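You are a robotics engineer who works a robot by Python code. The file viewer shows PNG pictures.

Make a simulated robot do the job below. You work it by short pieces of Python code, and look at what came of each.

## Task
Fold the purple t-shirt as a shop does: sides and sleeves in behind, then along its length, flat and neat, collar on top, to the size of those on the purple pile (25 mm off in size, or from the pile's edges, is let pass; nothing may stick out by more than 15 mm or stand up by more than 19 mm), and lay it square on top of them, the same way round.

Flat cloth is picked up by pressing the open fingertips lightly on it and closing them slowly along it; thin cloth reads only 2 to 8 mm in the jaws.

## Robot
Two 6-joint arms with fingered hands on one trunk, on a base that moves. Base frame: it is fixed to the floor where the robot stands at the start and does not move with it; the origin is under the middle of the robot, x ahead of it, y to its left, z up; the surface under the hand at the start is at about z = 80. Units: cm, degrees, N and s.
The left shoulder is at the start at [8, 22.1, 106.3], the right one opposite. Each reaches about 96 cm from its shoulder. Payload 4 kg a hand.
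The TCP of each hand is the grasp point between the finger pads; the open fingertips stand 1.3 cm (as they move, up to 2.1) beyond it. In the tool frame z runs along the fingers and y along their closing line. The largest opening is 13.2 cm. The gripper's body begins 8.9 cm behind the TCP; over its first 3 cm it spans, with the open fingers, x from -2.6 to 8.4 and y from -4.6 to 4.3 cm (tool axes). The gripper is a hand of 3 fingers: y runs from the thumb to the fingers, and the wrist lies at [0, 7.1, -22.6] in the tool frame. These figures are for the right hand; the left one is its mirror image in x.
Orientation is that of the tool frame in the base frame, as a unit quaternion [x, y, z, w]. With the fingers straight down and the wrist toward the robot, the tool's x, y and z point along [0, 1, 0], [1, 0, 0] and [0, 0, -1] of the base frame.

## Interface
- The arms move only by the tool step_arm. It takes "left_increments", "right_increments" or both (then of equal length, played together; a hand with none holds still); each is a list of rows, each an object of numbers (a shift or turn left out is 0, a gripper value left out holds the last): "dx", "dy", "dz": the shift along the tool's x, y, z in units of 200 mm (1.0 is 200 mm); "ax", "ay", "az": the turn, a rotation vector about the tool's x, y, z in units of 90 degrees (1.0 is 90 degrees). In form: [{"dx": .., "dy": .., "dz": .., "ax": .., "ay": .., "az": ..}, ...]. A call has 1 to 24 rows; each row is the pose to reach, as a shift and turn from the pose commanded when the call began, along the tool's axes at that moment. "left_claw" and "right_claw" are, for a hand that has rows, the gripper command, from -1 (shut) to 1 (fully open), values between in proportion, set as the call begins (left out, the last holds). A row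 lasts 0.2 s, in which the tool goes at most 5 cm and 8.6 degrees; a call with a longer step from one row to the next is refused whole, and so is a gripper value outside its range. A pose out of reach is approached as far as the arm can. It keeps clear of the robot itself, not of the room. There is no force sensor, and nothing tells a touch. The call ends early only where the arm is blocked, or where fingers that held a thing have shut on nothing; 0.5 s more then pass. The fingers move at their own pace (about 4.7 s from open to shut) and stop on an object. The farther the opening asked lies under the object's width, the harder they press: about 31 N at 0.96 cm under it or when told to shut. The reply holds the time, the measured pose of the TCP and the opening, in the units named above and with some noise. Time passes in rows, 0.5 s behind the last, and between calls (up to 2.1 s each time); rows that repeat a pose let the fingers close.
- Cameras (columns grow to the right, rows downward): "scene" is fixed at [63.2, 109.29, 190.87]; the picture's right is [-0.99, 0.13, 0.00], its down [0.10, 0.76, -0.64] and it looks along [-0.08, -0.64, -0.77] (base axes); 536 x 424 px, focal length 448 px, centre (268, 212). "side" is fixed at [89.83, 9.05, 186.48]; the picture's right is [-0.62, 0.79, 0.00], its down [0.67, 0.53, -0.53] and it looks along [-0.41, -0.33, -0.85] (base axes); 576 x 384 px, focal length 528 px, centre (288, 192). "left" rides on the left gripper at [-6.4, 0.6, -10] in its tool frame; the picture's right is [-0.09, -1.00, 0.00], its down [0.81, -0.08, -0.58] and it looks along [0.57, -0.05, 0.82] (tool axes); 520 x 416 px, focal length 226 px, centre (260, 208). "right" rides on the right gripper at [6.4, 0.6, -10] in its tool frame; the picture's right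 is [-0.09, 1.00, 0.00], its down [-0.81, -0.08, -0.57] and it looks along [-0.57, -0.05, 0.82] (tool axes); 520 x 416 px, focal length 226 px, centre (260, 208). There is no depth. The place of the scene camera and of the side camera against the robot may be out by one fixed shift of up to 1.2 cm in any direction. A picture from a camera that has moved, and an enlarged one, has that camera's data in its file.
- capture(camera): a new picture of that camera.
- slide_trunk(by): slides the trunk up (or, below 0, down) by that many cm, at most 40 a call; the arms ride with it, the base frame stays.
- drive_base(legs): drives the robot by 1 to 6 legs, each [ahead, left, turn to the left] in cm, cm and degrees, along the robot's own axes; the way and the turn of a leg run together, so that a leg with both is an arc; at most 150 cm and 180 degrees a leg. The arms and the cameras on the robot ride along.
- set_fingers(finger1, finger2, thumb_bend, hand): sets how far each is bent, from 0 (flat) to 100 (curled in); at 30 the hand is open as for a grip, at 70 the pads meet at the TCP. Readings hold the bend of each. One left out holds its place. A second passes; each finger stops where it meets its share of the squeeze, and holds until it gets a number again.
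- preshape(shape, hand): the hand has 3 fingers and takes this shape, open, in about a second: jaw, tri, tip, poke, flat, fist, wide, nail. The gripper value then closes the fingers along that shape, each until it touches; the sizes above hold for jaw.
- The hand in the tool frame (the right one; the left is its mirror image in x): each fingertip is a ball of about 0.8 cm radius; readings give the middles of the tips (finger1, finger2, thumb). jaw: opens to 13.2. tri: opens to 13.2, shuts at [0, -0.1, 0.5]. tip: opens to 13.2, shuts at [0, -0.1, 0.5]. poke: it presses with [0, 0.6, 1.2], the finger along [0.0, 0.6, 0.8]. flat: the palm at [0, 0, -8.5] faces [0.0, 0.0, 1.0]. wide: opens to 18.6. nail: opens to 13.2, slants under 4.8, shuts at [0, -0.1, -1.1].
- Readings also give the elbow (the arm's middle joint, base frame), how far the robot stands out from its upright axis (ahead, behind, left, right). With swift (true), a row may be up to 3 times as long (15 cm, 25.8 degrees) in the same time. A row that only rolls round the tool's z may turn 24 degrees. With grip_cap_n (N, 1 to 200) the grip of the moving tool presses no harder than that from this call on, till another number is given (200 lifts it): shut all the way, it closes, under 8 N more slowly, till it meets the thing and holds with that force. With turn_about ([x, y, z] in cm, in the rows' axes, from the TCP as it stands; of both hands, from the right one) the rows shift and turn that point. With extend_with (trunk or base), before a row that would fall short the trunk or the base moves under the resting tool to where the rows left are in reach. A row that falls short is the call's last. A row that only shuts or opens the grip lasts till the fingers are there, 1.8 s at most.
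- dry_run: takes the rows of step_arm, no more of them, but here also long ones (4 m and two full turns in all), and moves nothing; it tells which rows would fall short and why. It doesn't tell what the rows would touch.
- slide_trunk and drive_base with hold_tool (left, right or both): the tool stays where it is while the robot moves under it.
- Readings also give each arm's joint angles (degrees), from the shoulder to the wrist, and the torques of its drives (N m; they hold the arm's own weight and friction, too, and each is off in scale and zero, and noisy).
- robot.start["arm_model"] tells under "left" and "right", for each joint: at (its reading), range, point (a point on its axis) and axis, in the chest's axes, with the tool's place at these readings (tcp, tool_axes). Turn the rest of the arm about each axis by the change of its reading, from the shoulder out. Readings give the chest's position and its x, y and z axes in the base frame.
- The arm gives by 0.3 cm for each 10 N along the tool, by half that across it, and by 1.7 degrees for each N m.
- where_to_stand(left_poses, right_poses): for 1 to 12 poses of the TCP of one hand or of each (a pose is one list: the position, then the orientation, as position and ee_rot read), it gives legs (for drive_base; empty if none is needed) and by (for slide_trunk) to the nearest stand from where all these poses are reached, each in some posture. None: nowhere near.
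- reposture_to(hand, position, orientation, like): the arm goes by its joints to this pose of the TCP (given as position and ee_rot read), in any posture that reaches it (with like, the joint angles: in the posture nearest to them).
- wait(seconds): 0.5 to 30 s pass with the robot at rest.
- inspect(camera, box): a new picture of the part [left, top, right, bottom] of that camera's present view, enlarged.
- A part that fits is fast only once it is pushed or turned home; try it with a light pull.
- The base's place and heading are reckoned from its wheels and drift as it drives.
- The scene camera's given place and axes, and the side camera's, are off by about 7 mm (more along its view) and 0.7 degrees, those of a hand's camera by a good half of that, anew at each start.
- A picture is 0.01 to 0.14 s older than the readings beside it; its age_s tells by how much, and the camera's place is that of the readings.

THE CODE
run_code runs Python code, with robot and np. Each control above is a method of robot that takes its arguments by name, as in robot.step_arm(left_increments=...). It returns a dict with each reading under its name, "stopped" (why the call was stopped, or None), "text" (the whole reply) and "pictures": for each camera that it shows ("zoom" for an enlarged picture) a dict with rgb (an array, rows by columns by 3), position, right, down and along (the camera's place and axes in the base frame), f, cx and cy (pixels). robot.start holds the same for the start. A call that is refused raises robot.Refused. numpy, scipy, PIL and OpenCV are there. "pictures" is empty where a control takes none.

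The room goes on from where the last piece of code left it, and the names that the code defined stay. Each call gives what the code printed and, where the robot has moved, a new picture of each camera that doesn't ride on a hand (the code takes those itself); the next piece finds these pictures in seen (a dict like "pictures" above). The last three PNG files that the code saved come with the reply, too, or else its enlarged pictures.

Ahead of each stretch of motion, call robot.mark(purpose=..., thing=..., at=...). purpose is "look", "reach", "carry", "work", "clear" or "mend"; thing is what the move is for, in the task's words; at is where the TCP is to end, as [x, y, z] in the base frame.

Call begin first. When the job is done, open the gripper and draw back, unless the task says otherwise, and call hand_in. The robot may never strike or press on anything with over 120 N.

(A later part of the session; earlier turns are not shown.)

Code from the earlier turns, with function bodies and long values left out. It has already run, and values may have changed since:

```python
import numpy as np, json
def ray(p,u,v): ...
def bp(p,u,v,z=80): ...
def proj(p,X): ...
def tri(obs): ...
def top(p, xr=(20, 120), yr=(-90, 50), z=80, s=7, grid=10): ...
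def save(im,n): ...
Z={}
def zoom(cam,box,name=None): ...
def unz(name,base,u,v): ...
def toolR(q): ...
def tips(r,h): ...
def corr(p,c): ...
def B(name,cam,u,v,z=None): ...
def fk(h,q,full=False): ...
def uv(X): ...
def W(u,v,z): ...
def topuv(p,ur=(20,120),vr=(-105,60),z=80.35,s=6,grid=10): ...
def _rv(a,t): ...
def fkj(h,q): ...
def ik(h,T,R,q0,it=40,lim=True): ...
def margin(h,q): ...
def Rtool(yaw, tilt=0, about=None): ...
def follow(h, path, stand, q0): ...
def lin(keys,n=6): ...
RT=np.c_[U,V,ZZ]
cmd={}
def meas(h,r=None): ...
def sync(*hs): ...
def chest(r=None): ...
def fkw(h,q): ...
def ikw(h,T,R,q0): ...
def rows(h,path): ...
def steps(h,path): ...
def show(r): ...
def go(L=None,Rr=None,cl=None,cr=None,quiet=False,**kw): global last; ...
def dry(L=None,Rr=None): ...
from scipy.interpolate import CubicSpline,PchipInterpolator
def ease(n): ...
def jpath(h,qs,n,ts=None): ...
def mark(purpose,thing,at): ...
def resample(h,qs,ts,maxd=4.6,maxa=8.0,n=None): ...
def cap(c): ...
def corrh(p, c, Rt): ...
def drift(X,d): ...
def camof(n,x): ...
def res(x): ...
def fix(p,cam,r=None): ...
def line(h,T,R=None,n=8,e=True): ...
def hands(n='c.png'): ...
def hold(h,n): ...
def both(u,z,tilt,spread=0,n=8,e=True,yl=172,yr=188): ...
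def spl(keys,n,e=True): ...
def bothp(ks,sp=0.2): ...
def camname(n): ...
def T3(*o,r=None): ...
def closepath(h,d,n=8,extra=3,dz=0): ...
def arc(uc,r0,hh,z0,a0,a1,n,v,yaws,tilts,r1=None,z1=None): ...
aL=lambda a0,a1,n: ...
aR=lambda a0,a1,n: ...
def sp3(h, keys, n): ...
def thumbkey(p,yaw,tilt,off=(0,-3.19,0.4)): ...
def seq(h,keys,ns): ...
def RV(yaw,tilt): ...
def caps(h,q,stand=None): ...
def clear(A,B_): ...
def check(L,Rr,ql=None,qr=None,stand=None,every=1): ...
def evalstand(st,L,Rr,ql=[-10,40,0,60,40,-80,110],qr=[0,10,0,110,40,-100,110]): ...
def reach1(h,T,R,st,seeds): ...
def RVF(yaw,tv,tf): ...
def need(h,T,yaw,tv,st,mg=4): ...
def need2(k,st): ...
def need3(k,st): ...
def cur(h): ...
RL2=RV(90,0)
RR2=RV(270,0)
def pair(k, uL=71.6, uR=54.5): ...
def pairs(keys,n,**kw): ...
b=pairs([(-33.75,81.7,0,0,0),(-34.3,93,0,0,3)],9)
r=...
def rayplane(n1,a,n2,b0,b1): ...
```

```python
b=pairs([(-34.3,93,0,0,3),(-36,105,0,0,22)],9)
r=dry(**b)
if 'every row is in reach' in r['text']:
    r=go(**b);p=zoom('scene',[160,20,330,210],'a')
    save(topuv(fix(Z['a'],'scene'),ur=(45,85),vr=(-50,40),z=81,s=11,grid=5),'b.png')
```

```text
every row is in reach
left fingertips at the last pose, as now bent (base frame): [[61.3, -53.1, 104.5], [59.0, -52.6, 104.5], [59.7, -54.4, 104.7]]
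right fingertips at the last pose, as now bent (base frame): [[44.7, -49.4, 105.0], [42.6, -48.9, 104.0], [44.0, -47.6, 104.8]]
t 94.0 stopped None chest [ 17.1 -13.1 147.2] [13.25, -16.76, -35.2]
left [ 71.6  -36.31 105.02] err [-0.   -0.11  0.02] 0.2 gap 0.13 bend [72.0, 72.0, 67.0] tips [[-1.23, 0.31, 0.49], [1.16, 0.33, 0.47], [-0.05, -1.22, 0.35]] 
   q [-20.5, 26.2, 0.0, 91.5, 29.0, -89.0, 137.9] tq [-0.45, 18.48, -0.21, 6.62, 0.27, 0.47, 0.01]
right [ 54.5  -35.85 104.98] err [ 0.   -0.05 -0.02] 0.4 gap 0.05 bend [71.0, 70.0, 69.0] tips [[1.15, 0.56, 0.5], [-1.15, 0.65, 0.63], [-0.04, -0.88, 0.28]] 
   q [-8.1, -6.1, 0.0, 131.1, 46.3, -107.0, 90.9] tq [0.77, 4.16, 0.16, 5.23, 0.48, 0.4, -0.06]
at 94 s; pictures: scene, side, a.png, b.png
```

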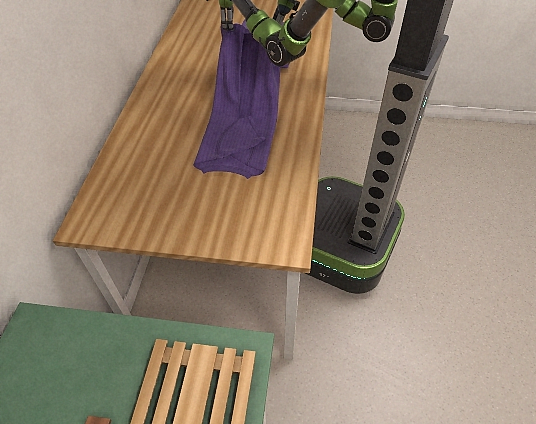

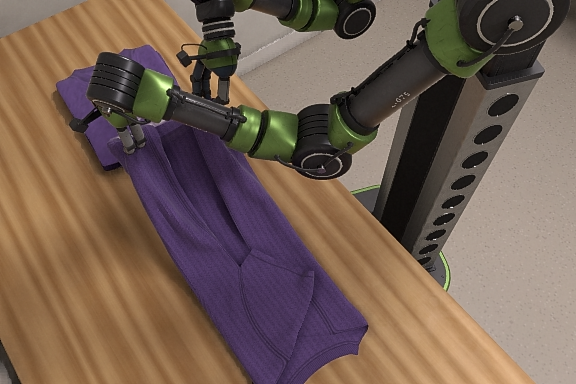

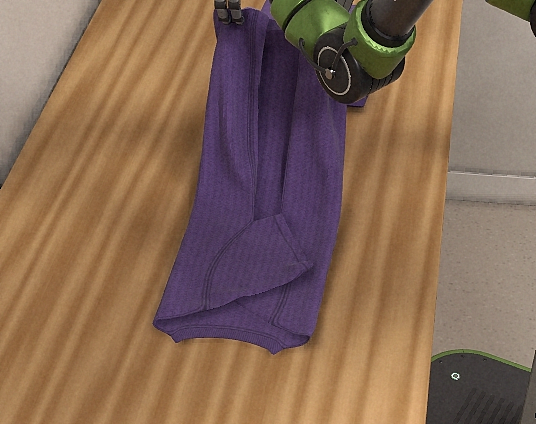

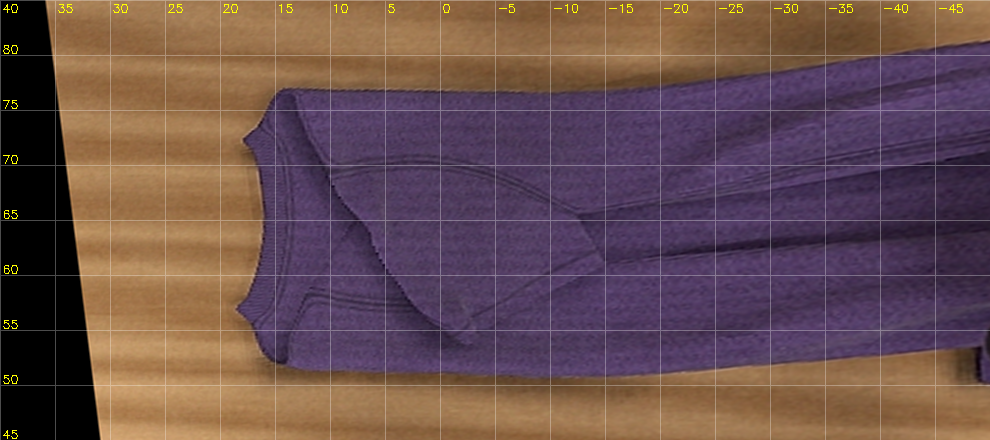

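```python
mark('work','purple t-shirt: fold it along its length',(55.2,9.7,85))
last=robot.drive_base(legs=[[-5.3,15.1,0]]);sync();show(last)
uL0,uR0=cmd['left'][0][0],cmd['right'][0][0];v0_=(cmd['left'][0][1]+cmd['right'][0][1])/2
ks=spl([(v0_,105,0,0,22),(-13,106.5,3,0,17),(-3,103.3,8,0,8),(4,96,12,0,2),(7.6,89.5,15,0,0),(8.8,86.3,15,0,0)],22)
ps=[pair(k,uL=uL0+(72.3-uL0)*t,uR=uR0+(55.2-uR0)*t) for k,t in zip(ks,ease(22))]
b=dict(L=[p_[0] for p_ in ps],Rr=[p_[1] for p_ in ps])
check(b['L'],b['Rr'],every=4)
r=dry(**b)
```

```text
t 96.6 stopped None chest [ 17.5   3.  147.2] [17.01, -1.14, -35.2]
left [ 71.91 -20.28 105.  ] err [0. 0. 0.] 0.0 gap 0.13 bend [72.0, 72.0, 67.0] tips [[-1.23, 0.31, 0.49], [1.16, 0.33, 0.47], [-0.05, -1.22, 0.35]] 
   q [-20.4, 26.2, 0.0, 91.5, 29.0, -89.0, 137.8] tq [0.02, 17.31, 0.55, 6.78, 0.32, 0.37, 0.04]
right [ 54.82 -19.8  104.96] err [0. 0. 0.] 0.0 gap 0.05 bend [71.0, 70.0, 69.0] tips [[1.15, 0.56, 0.5], [-1.15, 0.65, 0.63], [-0.04, -0.88, 0.28]] 
   q [-8.1, -6.1, 0.0, 131.1, 46.3, -107.0, 90.9] tq [0.27, 4.57, -0.16, 5.79, 0.51, 0.33, -0.01]
[ 71.9 -19.3 105.4] [-19.  25.  93.  30. -90. 138.] 0.0 [ -10.   -5.  131.   45. -107.   93.] 0.0 clr 8.1 elb [ 47.   8. 115.] [ 17. -20. 109.]
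[ 72.  -13.5 106.5] [-13.  20. 102.  35. -95. 135.] 0.0 [ -21.   -2.  131.   42. -106.  105.] 0.0 clr 7.2 elb [ 46.  12. 113.] [ 19. -20. 110.]
[ 72.1  -5.6 104.5] [ -2.  12. 109.  43. -97. 128.] 0.0 [ -34.    2.  124.   37. -102.  116.] 0.0 clr 5.9 elb [ 43.  16. 111.] [ 22. -19. 110.]
[72.1  1.2 99.4] [  8.   6. 107.  49. -96. 115.] 0.0 [-43.   5. 111.  35. -94. 121.] 0.0 clr 4.8 elb [ 40.  19. 110.] [ 24. -18. 110.]
[72.2  5.8 92.7] [ 17.   3.  98.  54. -93. 101.] 0.0 [-48.   7.  97.  35. -84. 120.] 0.0 clr 4.3 elb [ 38.  21. 110.] [ 25. -16. 110.]
[72.3  8.3 87.2] [ 21.   3.  89.  55. -91.  91.] 0.0 [-51.   9.  85.  35. -75. 117.] 0.0 clr 4.2 elb [ 38.  21. 110.] [ 25. -16. 111.]
[72.3  8.6 86.3] [ 21.   3.  87.  55. -90.  90.] 0.0 [-51.   9.  83.  35. -74. 116.] 0.0 clr 4.2 elb [ 38.  21. 110.] [ 26. -15. 111.]
every row is in reach
left fingertips at the last pose, as now bent (base frame): [[73.4, -10.0, 85.7], [71.0, -9.5, 85.7], [71.9, -11.1, 86.3]]
right fingertips at the last pose, as now bent (base frame): [[56.7, -6.1, 85.8], [54.4, -5.6, 85.7], [55.9, -4.3, 86.0]]
at 97 s; pictures: scene, side
```

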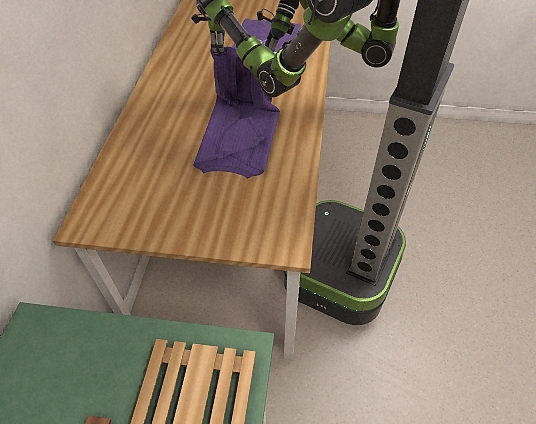

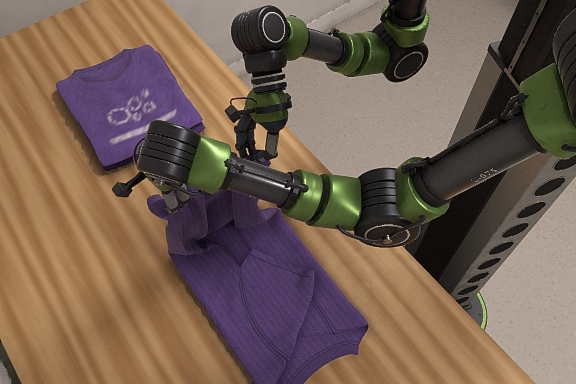

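```python
p=zoom('scene',[185,35,305,185],'a');p=zoom('side',[130,140,330,320],'b');H=hands()
```

```text
at 97 s; pictures: a.png, b.png, c.png
```

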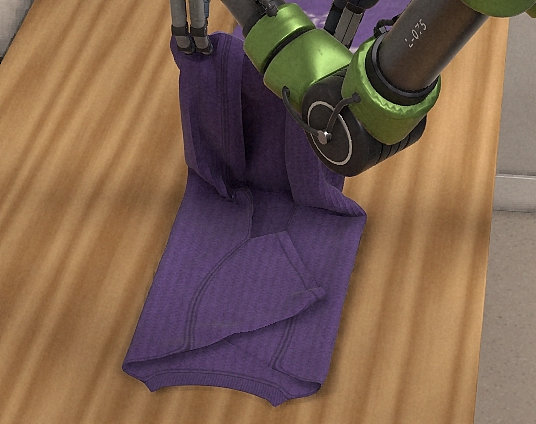

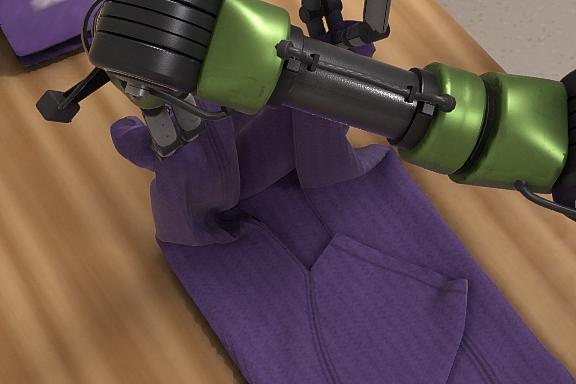

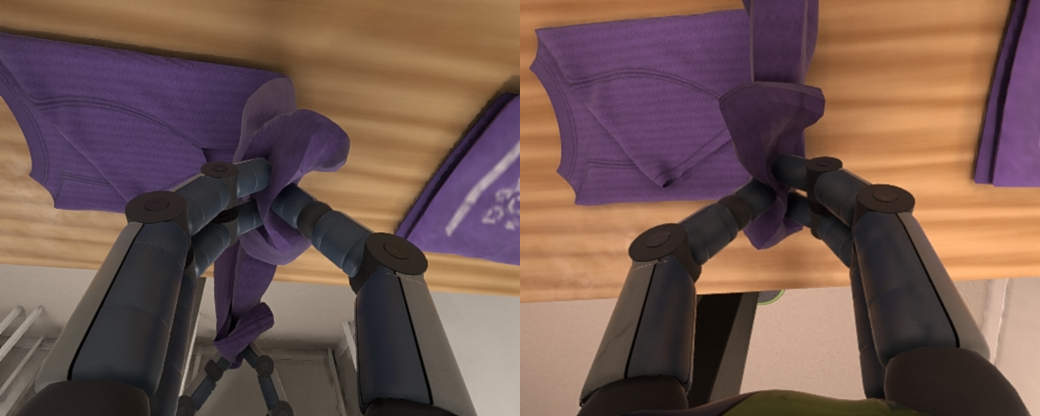

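```python
r=go(**b)
H=hands();p=zoom('scene',[175,85,305,195],'a');p=zoom('side',[150,200,400,384],'b')
```

```text
t 101.8 stopped None chest [ 17.5   3.3 147.2] [17.01, -1.14, -35.2]
left [72.32  8.79 86.24] err [ 0.02  0.19 -0.06] 0.3 gap 0.13 bend [72.0, 72.0, 67.0] tips [[-1.23, 0.33, 0.51], [1.21, 0.16, 0.53], [-0.05, -1.22, 0.35]] 
   q [21.0, 2.5, 0.0, 88.0, 54.8, -90.6, 89.9] tq [0.51, 10.84, -0.09, 6.26, 0.72, 0.28, -0.03]
right [55.24  9.19 86.27] err [ 0.04  0.19 -0.03] 0.2 gap 0.03 bend [71.0, 71.0, 69.0] tips [[1.24, 0.48, 0.52], [-1.19, 0.6, 0.49], [-0.05, -0.86, 0.29]] 
   q [-51.1, 9.3, 0.0, 83.9, 35.1, -73.6, 116.2] tq [0.79, 9.58, -0.03, 5.46, 0.48, 0.19, 0.17]
at 102 s; pictures: scene, side, c.png, a.png, b.png
```

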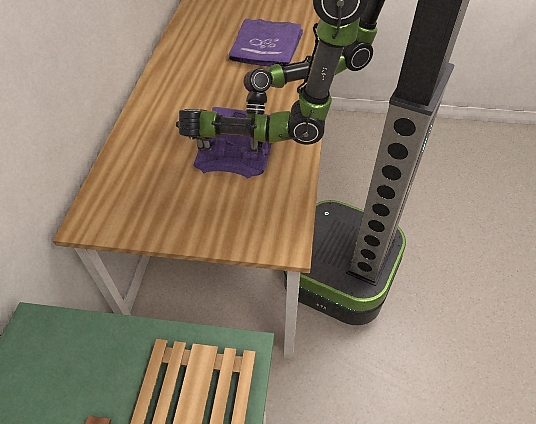

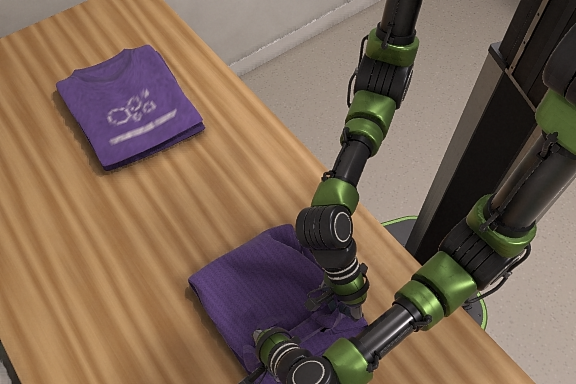

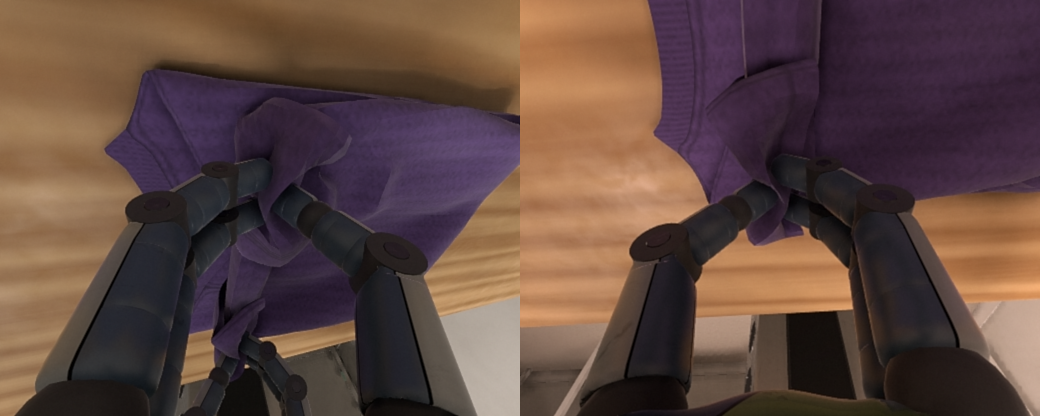

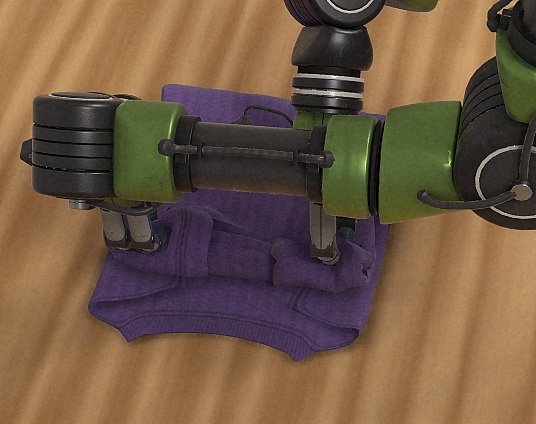

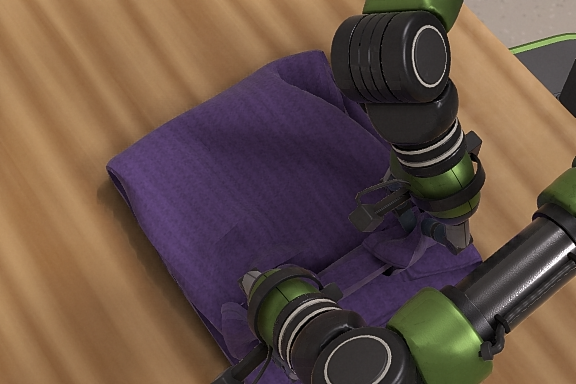

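```python
Z['sc_f']=Z['a'];Z['sd_f']=Z['b']
print('far fold corner',T3(('sc_f',163,86),('sd_f',107,163)))
save(np.vstack([topuv(fix(Z['sc_f'],'scene'),ur=(45,83),vr=(-30,25),z=81.5,s=12,grid=5),topuv(fix(Z['sd_f'],'side'),ur=(45,83),vr=(-30,25),z=82,s=12,grid=5)]),'a.png')
save(np.vstack([topuv(fix(H['left'],'left'),ur=(45,83),vr=(-15,25),z=81.5,s=12,grid=5),topuv(fix(H['right'],'right'),ur=(45,68),vr=(-15,25),z=81.5,s=12,grid=5)]),'b.png')
p=zoom('right',[160,20,400,260],'c')
```

```text
far fold corner (array([ 75.82, -15.07,  83.66]), array([0.18, 0.18]))
at 102 s; pictures: a.png, b.png, c.png
```

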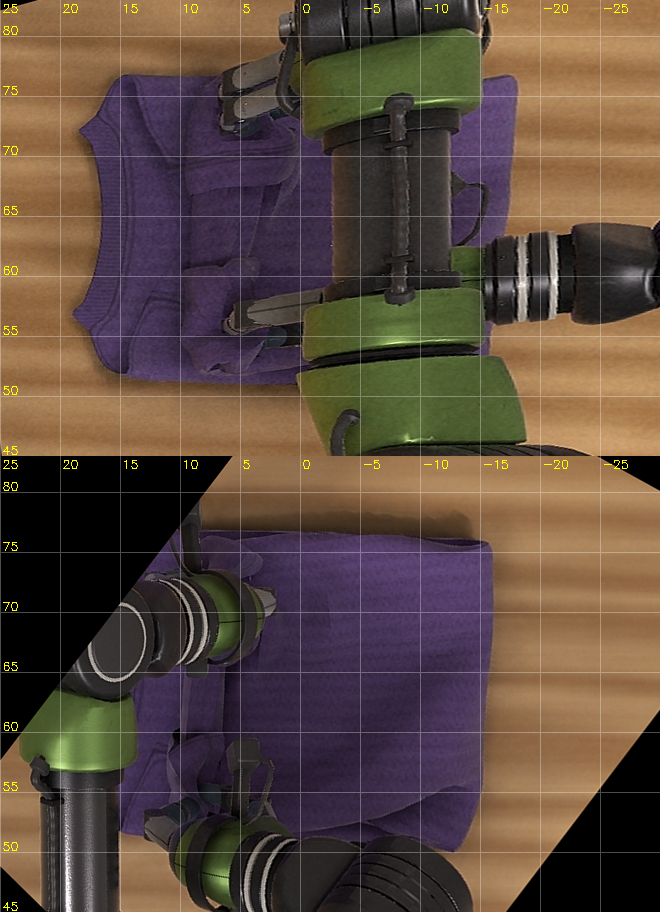

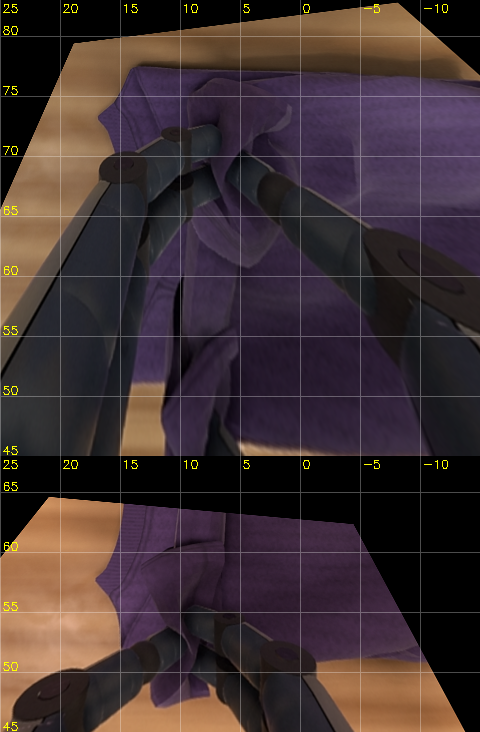

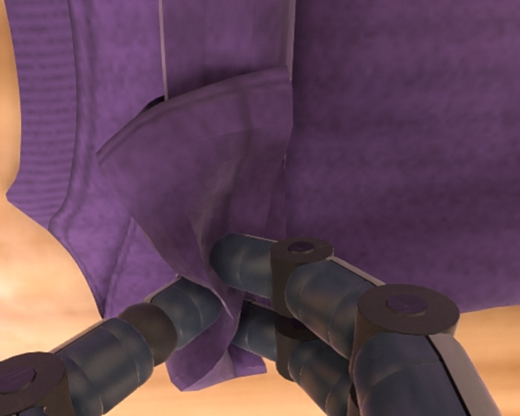

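```python
mark('clear','purple t-shirt, hem',(55.2,10,85.5))
b=pairs([(8.8,86.3,15,0,0),(9.8,85.3,8,0,0),(10.0,85.2,0,0,0)],4,uL=72.3,uR=55.0)
r=go(**b,quiet=True)
b=dict(L=hold('left',3),Rr=hold('right',3))
r=go(**b,cl=0.0,cr=0.0)
H=hands();p=zoom('scene',[175,85,305,195],'a');p=zoom('side',[150,200,400,384],'b')
```

```text
Traceback (most recent call last):
  File "code68", line 4, in <module>
    r=go(**b,quiet=True)
  File "code12", line 35, in go
    r=robot.step_arm(**a,**kw);last=r
Refused: row 4 steps farther than a row can; nothing moved
at 102 s; pictures: scene, side
```

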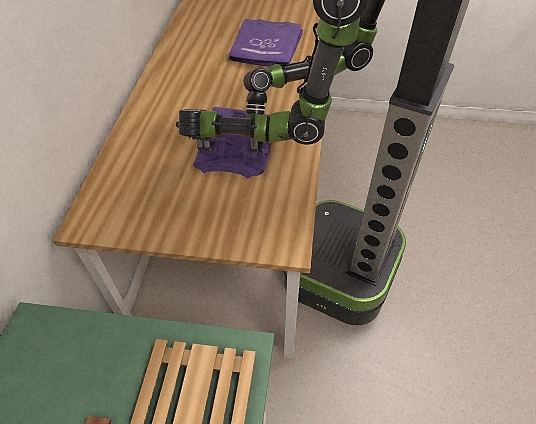

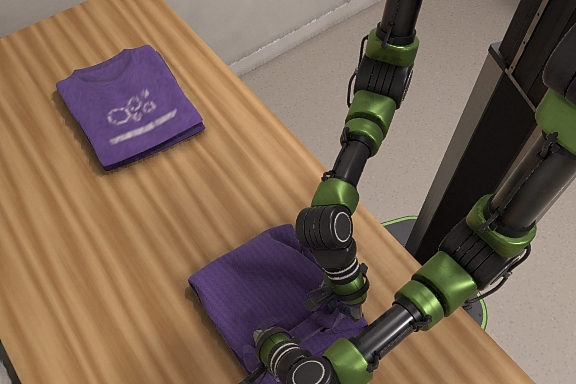

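```python
r=go(L=line('left',(72.3,9.6,85.2),RL2,5),Rr=line('right',(55.0,10.0,85.2),RR2,5),quiet=True)
r=go(L=hold('left',2),Rr=hold('right',2),cl=0.0,cr=0.0)
H=hands();p=zoom('scene',[175,85,305,195],'a');p=zoom('side',[150,200,400,384],'b')
```

```text
t 105.8 stopped None chest [ 17.5   3.3 147.2] [17.01, -1.14, -35.2]
left [72.34  9.77 85.15] err [ 0.04  0.17 -0.05] 0.3 gap 6.63 bend [50.0, 50.0, 50.0] tips [[-1.15, 4.1, 0.53], [1.28, 4.22, 0.55], [-0.03, -4.17, 0.41]] 
   q [14.6, 2.7, 0.0, 90.1, 40.0, -88.3, 96.3] tq [0.23, 10.22, 0.18, 6.97, 0.43, 0.1, 0.09]
right [55.01 10.1  85.24] err [0.01 0.1  0.04] 0.1 gap 6.66 bend [50.0, 50.0, 50.0] tips [[1.15, 4.11, 0.49], [-1.2, 4.09, 0.41], [-0.02, -4.23, 0.5]] 
   q [-52.2, 9.8, 0.0, 81.5, 35.1, -71.3, 116.0] tq [0.09, 9.72, 0.2, 6.06, 0.27, 0.09, 0.18]
at 106 s; pictures: scene, side, c.png, a.png, b.png
```

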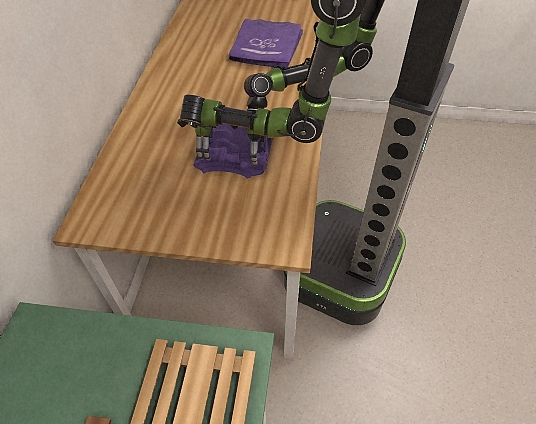

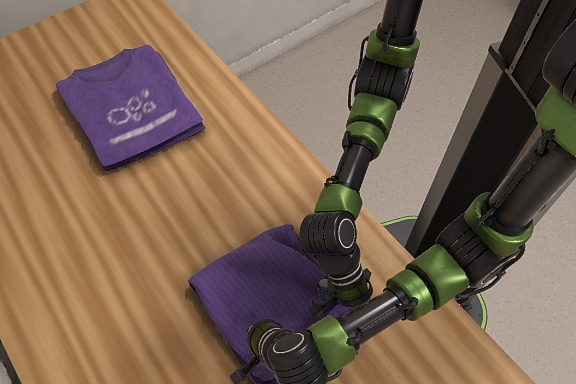

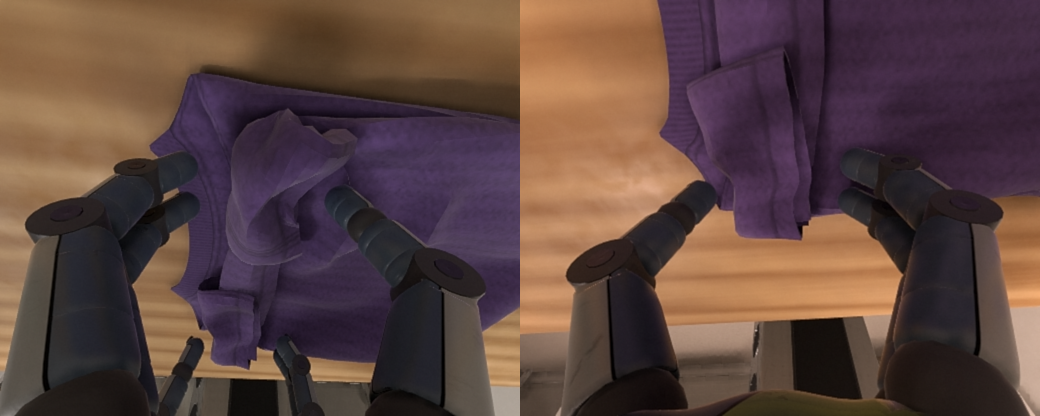

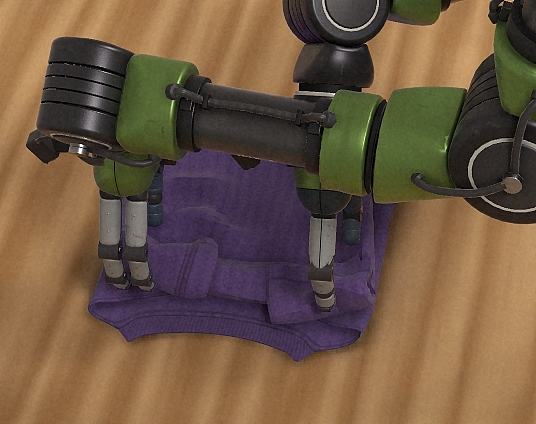

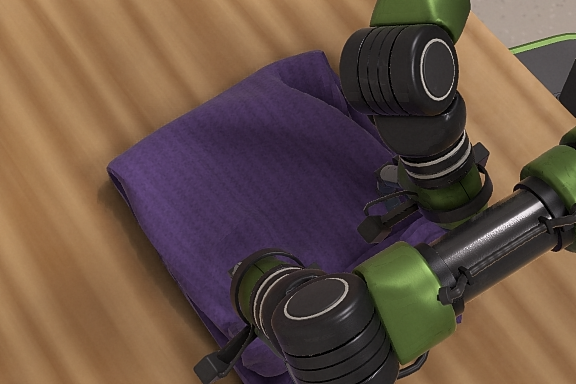

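```python
p=zoom('right',[130,0,430,260],'r_t');p=zoom('left',[170,90,470,390],'l_t');p=zoom('scene',[192,132,278,182],'sc_t')
```

```text
at 106 s; pictures: r_t.png, l_t.png, sc_t.png
```

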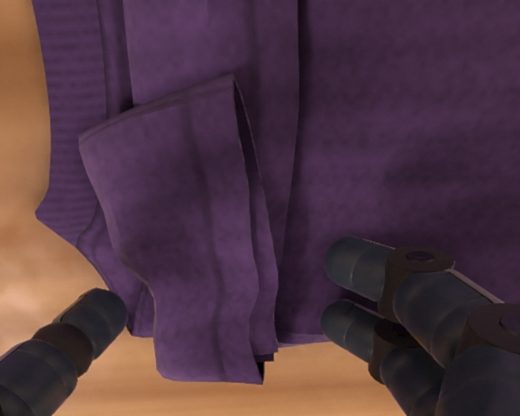

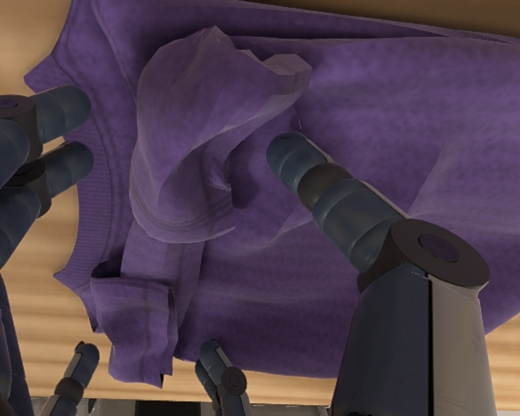

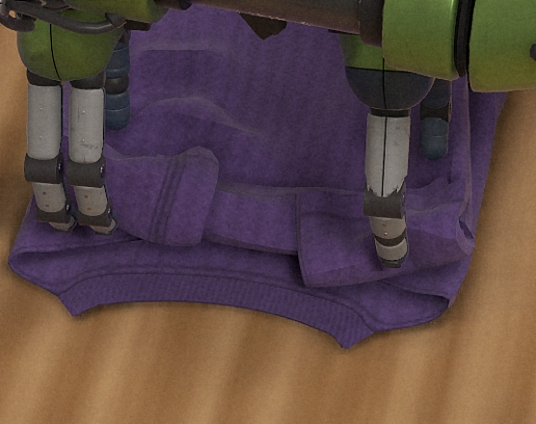

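```python
print('near flap tail seam corner',T3(('r_t',233,73),('l_t',168,288),('sc_t',297,194)))
print('near flap apex seam',T3(('r_t',79,138),('l_t',90,279),('sc_t',305,284)))
print('near corner',T3(('r_t',262,383),('l_t',162,386)),T3(('r_t',160,372),('l_t',112,375)))
print('far flap tail corner',T3(('l_t',232,230),('sc_t',215,152)))
print('body edge',rayplane('sc_t',(255,184),'r_t',(299,0),(295,150)),rayplane('sc_t',(255,184),'l_t',(205,245),(190,310)))
print('body apex',rayplane('sc_t',(255,246),'r_t',(124,0),(132,100)),rayplane('sc_t',(255,246),'l_t',(128,240),(121,270)))
print('wrinkle',T3(('l_t',280,232),('sc_t',185,98)))
print('collar near',T3(('r_t',36,213),('l_t',54,275),('sc_t',345,349)),'far',T3(('l_t',24,78),('sc_t',73,317)))
for z in(83,84,85):print(uv(bp(fix(Z['l_t'],'left'),308,68,z)),uv(bp(fix(Z['l_t'],'left'),215,28,z)),uv(bp(fix(Z['l_t'],'left'),300,40,z-1)))
```

```text
near flap tail seam corner (array([61.25,  9.27, 83.44]), array([0.16, 0.08, 0.13]))
near flap apex seam (array([59.9 , 14.54, 81.93]), array([0.26, 0.28, 0.23]))
near corner (array([51.97,  8.95, 85.49]), array([0.03, 0.03])) (array([52.49, 12.71, 85.09]), array([0., 0.]))
far flap tail corner (array([66.43,  6.26, 83.23]), array([0.03, 0.03]))
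body edge [64.   7.2 81.9] [64.1  7.2 81.8]
body apex [63.1 12.1 81.8] [63.2 12.1 81.7]
wrinkle (array([68.42,  4.56, 85.3 ]), array([0.21, 0.21]))
collar near (array([57.26, 17.8 , 80.17]), array([0.16, 0.1 , 0.11])) far (array([72.69, 17.3 , 80.15]), array([0.06, 0.06]))
[75.33765595  4.96804055] [76.43911565  8.81561634] [76.12237775  5.20970319]
[75.62104215  5.4234778 ] [76.63164139  8.95366336] [76.32436904  5.61201811]
[75.90442835  5.87891504] [76.82416712  9.09171039] [76.52636033  6.01433303]
at 106 s; pictures: none, as the robot has not moved
```

```python
mark('work','purple t-shirt: stroke the hem out flat',(55.2,21,86))
def ballseq(keys,ns,yaw,off):
    k=np.array(keys,float);ts=np.r_[0,np.cumsum(ns)];f=PchipInterpolator(ts,k);out=[]
    for t in range(1,ts[-1]+1):
        a=f(t);R=RV(yaw,a[3]);out.append((a[:3]-R@np.array(off),R))
    return out
oL=(0,-4.17,0.41);oR=(0,4.1,0.45)
bl=cmd['left'][0]+cmd['left'][1]@oL;br=cmd['right'][0]+cmd['right'][1]@oR;print(bl,br)
ns=[3,3,6,6,3]
L_=ballseq([tuple(bl)+(0,),(72,3.6,84.4,-14),(71.7,4.0,82.85,-22),(71.7,10.5,82.8,-22),(71.7,17.5,82.7,-22),(71.7,18.5,86,-18)],ns,90,oL)
R_=ballseq([tuple(br)+(0,),(55.1,5.0,84.2,-14),(55.2,5.2,82.7,-22),(55.2,11.2,82.65,-22),(55.2,18,82.6,-22),(55.2,19,86,-18)],ns,270,oR)
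check(L_,R_,every=3)
r=dry(L=L_,Rr=R_)
```

```text
[72.3   5.43 84.79] [55.    5.9  84.75]
[72.2  8.6 85.5] [ 10.   3.  91.  34. -87. 101.] 0.0 [-49.   8.  83.  42. -71. 111.] 0.0 clr 3.9 elb [ 38.  20. 110.] [ 25. -16. 111.]
[71.9  7.5 85.6] [  1.   5.  89.  21. -87. 110.] 0.0 [-43.   5.  82.  56. -70. 100.] 0.0 clr 3.5 elb [ 39.  19. 110.] [ 24. -17. 110.]
[71.7  8.2 84.8] [ -0.   6.  87.  17. -87. 111.] 0.0 [-41.   5.  79.  62. -69.  94.] 0.0 clr 3.3 elb [ 40.  18. 110.] [ 24. -18. 110.]
[71.7 11.6 84.8] [  4.   4.  89.  17. -88. 107.] 0.0 [-45.   7.  76.  62. -65.  96.] 0.0 clr 3.2 elb [ 39.  19. 110.] [ 25. -17. 111.]
[71.7 15.4 84.7] [ 10.   3.  91.  18. -90. 102.] 0.0 [-50.  10.  73.  62. -61.  97.] 0.0 clr 3.2 elb [ 38.  20. 110.] [ 26. -15. 111.]
[71.7 19.5 84.7] [ 15.   2.  92.  18. -92.  96.] 0.0 [-54.  14.  68.  62. -57.  98.] 0.0 clr 3.2 elb [ 37.  21. 110.] [ 27. -13. 112.]
[71.7 21.7 85.1] [ 19.   2.  93.  19. -94.  93.] 0.0 [-56.  16.  66.  61. -55. 101.] 0.0 clr 2.9 elb [ 37.  21. 110.] [ 28. -12. 112.]
[71.7 22.3 87.7] [ 22.   2.  97.  22. -99.  92.] 0.0 [-58.  16.  71.  53. -57. 110.] 0.0 clr 1.4 elb [ 37.  21. 110.] [ 28. -12. 112.]
every row is in reach
left fingertips at the last pose, as now bent (base frame): [[77.3, 7.1, 88.4], [74.9, 7.7, 88.4], [74.1, -0.2, 85.9]]
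right fingertips at the last pose, as now bent (base frame): [[59.4, 4.2, 85.9], [57.1, 4.8, 85.9], [60.3, 12.2, 88.6]]
at 106 s; pictures: scene, side
```

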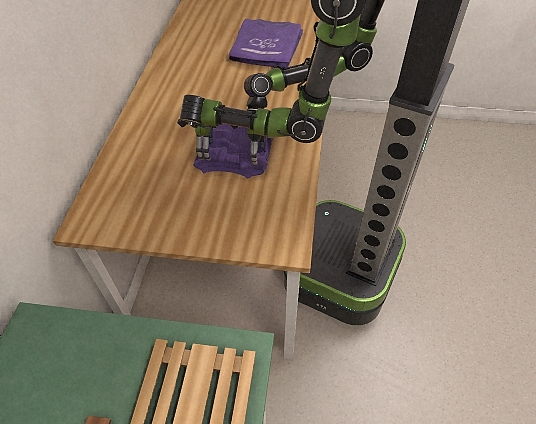

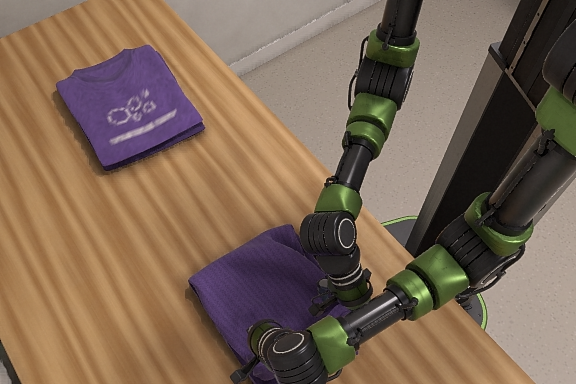

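```python
r=go(L=L_[:13],Rr=R_[:13])
H=hands();p=zoom('scene',[180,105,290,195],'a')
```

```text
t 109.0 stopped None chest [ 17.5   3.3 147.2] [17.01, -1.14, -35.2]
left [71.72 15.56 84.7 ] err [ 0.02  0.12 -0.03] 0.3 gap 6.66 bend [50.0, 50.0, 50.0] tips [[-1.15, 4.1, 0.53], [1.28, 4.22, 0.55], [0.09, -4.27, 0.39]] 
   q [10.0, 2.3, 0.0, 91.5, 18.0, -90.2, 101.2] tq [0.47, 9.81, 0.0, 6.63, -0.01, 0.06, 0.01]
right [55.21 16.11 84.64] err [0.01 0.1  0.05] 0.3 gap 6.66 bend [50.0, 50.0, 50.0] tips [[1.15, 4.11, 0.49], [-1.2, 4.09, 0.41], [-0.02, -4.23, 0.5]] 
   q [-49.9, 9.8, 0.0, 73.3, 61.5, -60.9, 98.0] tq [0.31, 10.47, -0.23, 5.55, 0.68, 0.01, 0.11]
at 110 s; pictures: scene, side, c.png, a.png
```

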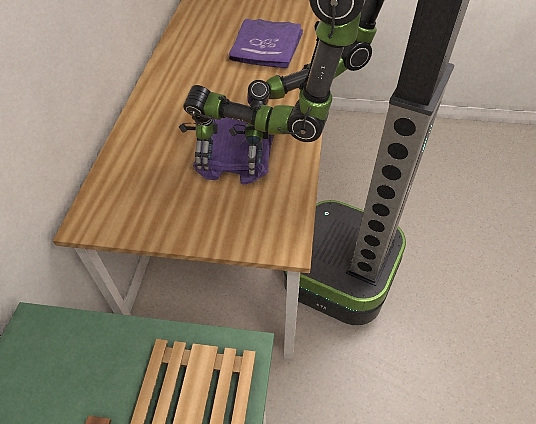

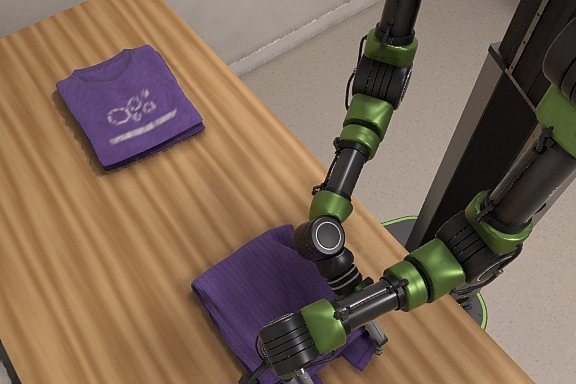

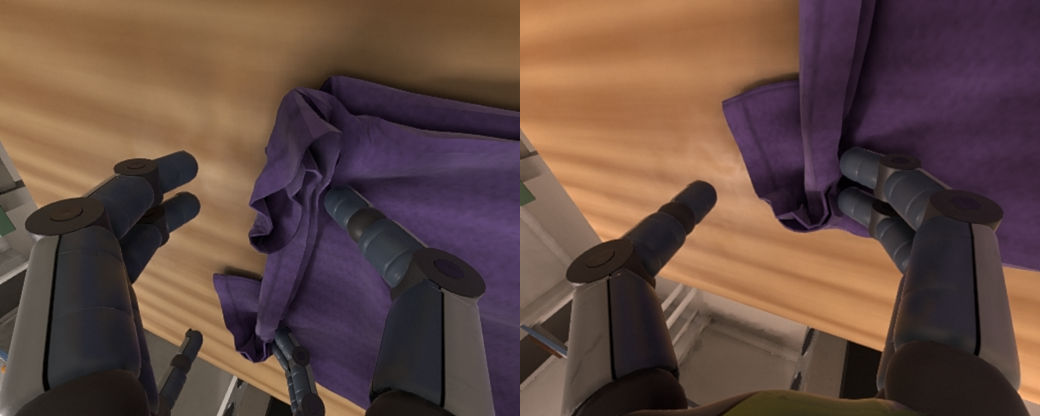

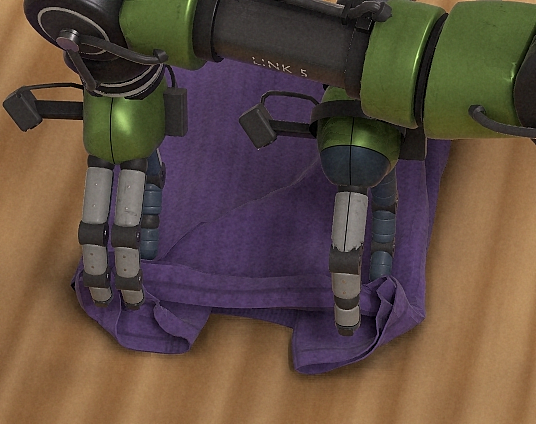

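```python
bl=cmd['left'][0]+cmd['left'][1]@oL;br=cmd['right'][0]+cmd['right'][1]@oR;print(bl,br)
ns=[3,5,4]
L_=ballseq([tuple(bl)+(-22,),(71.7,13.3,83.3,-22),(71.7,17.8,83.2,-22),(71.9,18.3,88,-15)],ns,90,oL)
R_=ballseq([tuple(br)+(-22,),(55.2,13.8,83.2,-22),(55.2,18.2,83.1,-22),(54.6,18.0,88,-20)],ns,270,oR)
r=dry(L=L_,Rr=R_)
if 'every row is in reach' in r['text']:
    r=go(L=L_,Rr=R_)
    H=hands();p=zoom('scene',[180,105,290,195],'a');p=zoom('side',[170,210,420,384],'b')
```

```text
[71.7        11.73086739 82.78487654] [55.2        12.37409061 82.64050926]
every row is in reach
left fingertips at the last pose, as now bent (base frame): [[77.4, 7.0, 90.0], [75.1, 7.6, 90.0], [74.2, -0.5, 87.9]]
right fingertips at the last pose, as now bent (base frame): [[58.6, 3.4, 88.0], [56.3, 4.0, 88.0], [59.4, 11.3, 90.9]]
t 113.6 stopped None chest [ 17.5   3.4 147.2] [17.01, -1.14, -35.2]
left [71.95 22.38 89.36] err [ 0.05  0.16 -0.12] 0.3 gap 6.55 bend [50.0, 50.0, 50.0] tips [[-1.15, 4.1, 0.53], [1.28, 4.22, 0.55], [-0.02, -4.2, 0.36]] 
   q [23.8, 1.9, 0.0, 99.9, 25.6, -102.0, 92.0] tq [-0.32, 9.53, -0.14, 6.75, 0.32, 0.1, 0.11]
right [54.62 21.83 89.83] err [0.02 0.14 0.  ] 0.3 gap 6.66 bend [50.0, 50.0, 50.0] tips [[1.15, 4.11, 0.49], [-1.2, 4.09, 0.41], [-0.02, -4.23, 0.5]] 
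   q [-57.1, 13.2, 0.0, 78.5, 53.4, -59.9, 111.7] tq [0.23, 11.54, -0.36, 6.11, 0.49, 0.33, 0.1]
at 114 s; pictures: scene, side, c.png, a.png, b.png
```

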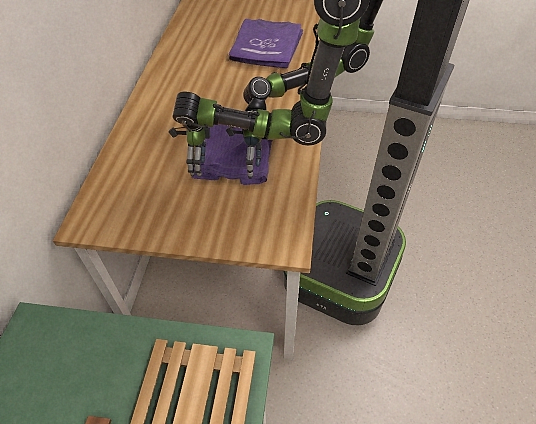

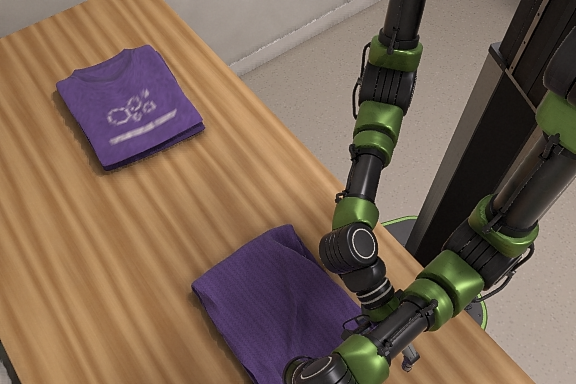

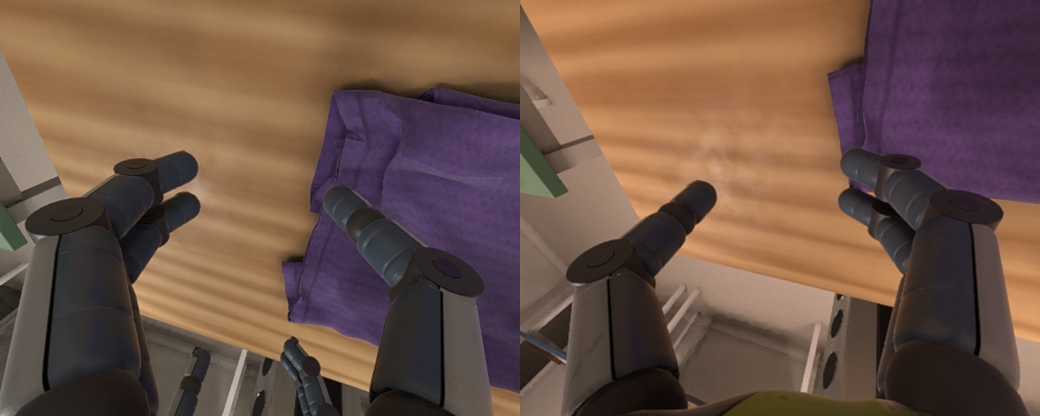

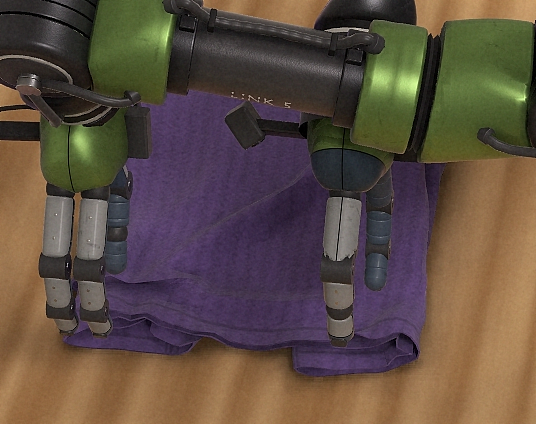

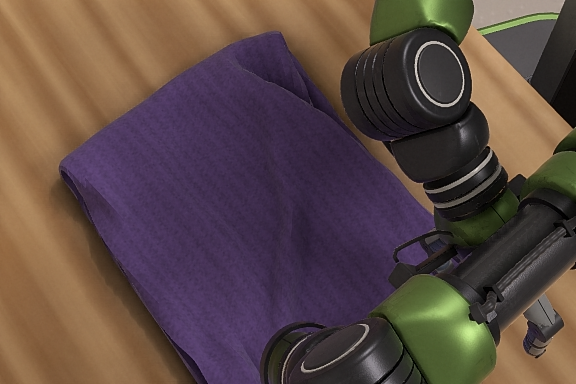

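```python
mark('reach','purple t-shirt, folded edge',(54.3,-11,83))
b=dict(L=line('left',(72,-12,90),RL2,14),Rr=line('right',(54.3,-11,90),RR2,14))
r=dry(**b)
if 'every row is in reach' in r['text']:
    r=go(**b,cl=-0.15,cr=-0.15)
    H=hands();p=zoom('scene',[180,95,290,195],'sc_g');p=zoom('side',[170,200,420,384],'sd_g')
```

```text
every row is in reach
left fingertips at the last pose, as now bent (base frame): [[68.8, -26.1, 89.5], [66.5, -25.5, 89.5], [65.6, -33.8, 89.6]]
right fingertips at the last pose, as now bent (base frame): [[49.9, -28.6, 89.6], [47.6, -28.0, 89.6], [50.9, -20.1, 89.6]]
t 117.8 stopped None chest [ 17.5   3.2 147.2] [17.01, -1.14, -35.2]
left [ 72.07 -11.91  90.04] err [0.07 0.09 0.04] 0.3 gap 5.62 bend [53.0, 53.0, 53.0] tips [[-1.28, 3.58, 0.53], [1.2, 3.56, 0.43], [0.01, -3.69, 0.31]] 
   q [-12.6, 14.0, 0.0, 84.0, 33.9, -75.9, 121.2] tq [0.67, 13.5, 0.42, 6.17, 0.37, 0.36, -0.04]
right [ 54.28 -10.88  90.02] err [-0.02  0.12  0.02] 0.2 gap 5.62 bend [53.0, 53.0, 53.0] tips [[1.25, 3.6, 0.55], [-1.16, 3.53, 0.53], [-0.02, -3.67, 0.32]] 
   q [-24.2, -1.4, 0.0, 102.8, 40.3, -96.3, 99.9] tq [0.21, 6.42, 0.0, 5.48, 0.33, 0.02, 0.16]
at 118 s; pictures: scene, side, c.png, sc_g.png, sd_g.png
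```

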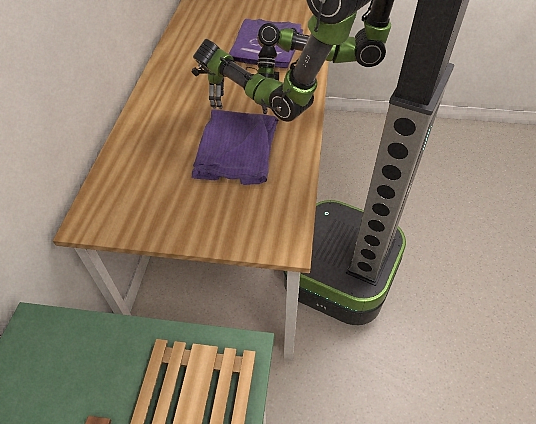

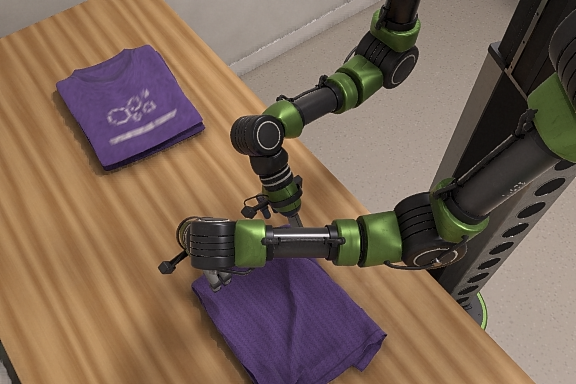

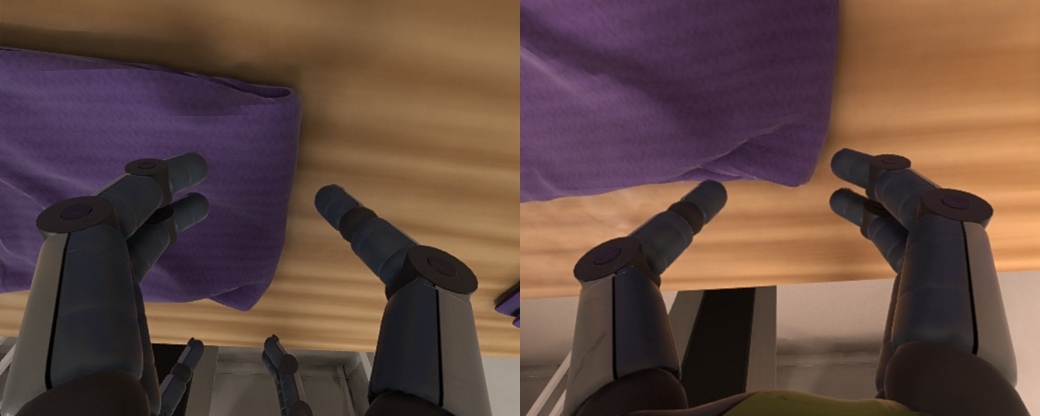

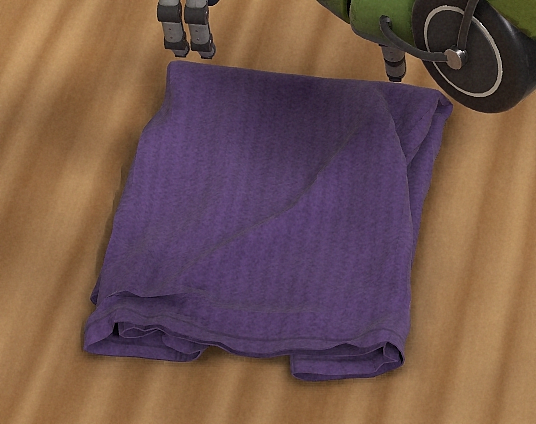

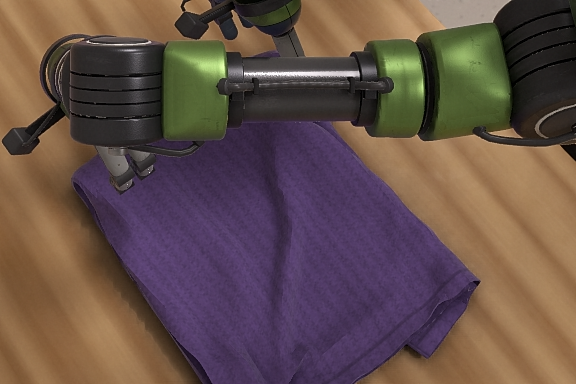

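```python
R4=last
p=zoom('left',[150,40,330,184],'l_g');p=zoom('right',[130,60,340,228],'r_g')
save(np.hstack([topuv(fix(Z['sc_g'],'scene'),ur=(45,83),vr=(-22,26),z=82,s=11,grid=5),topuv(fix(Z['sd_g'],'side'),ur=(45,83),vr=(-22,26),z=82,s=11,grid=5)]),'a.png')
```

```text
at 118 s; pictures: l_g.png, r_g.png, a.png
```

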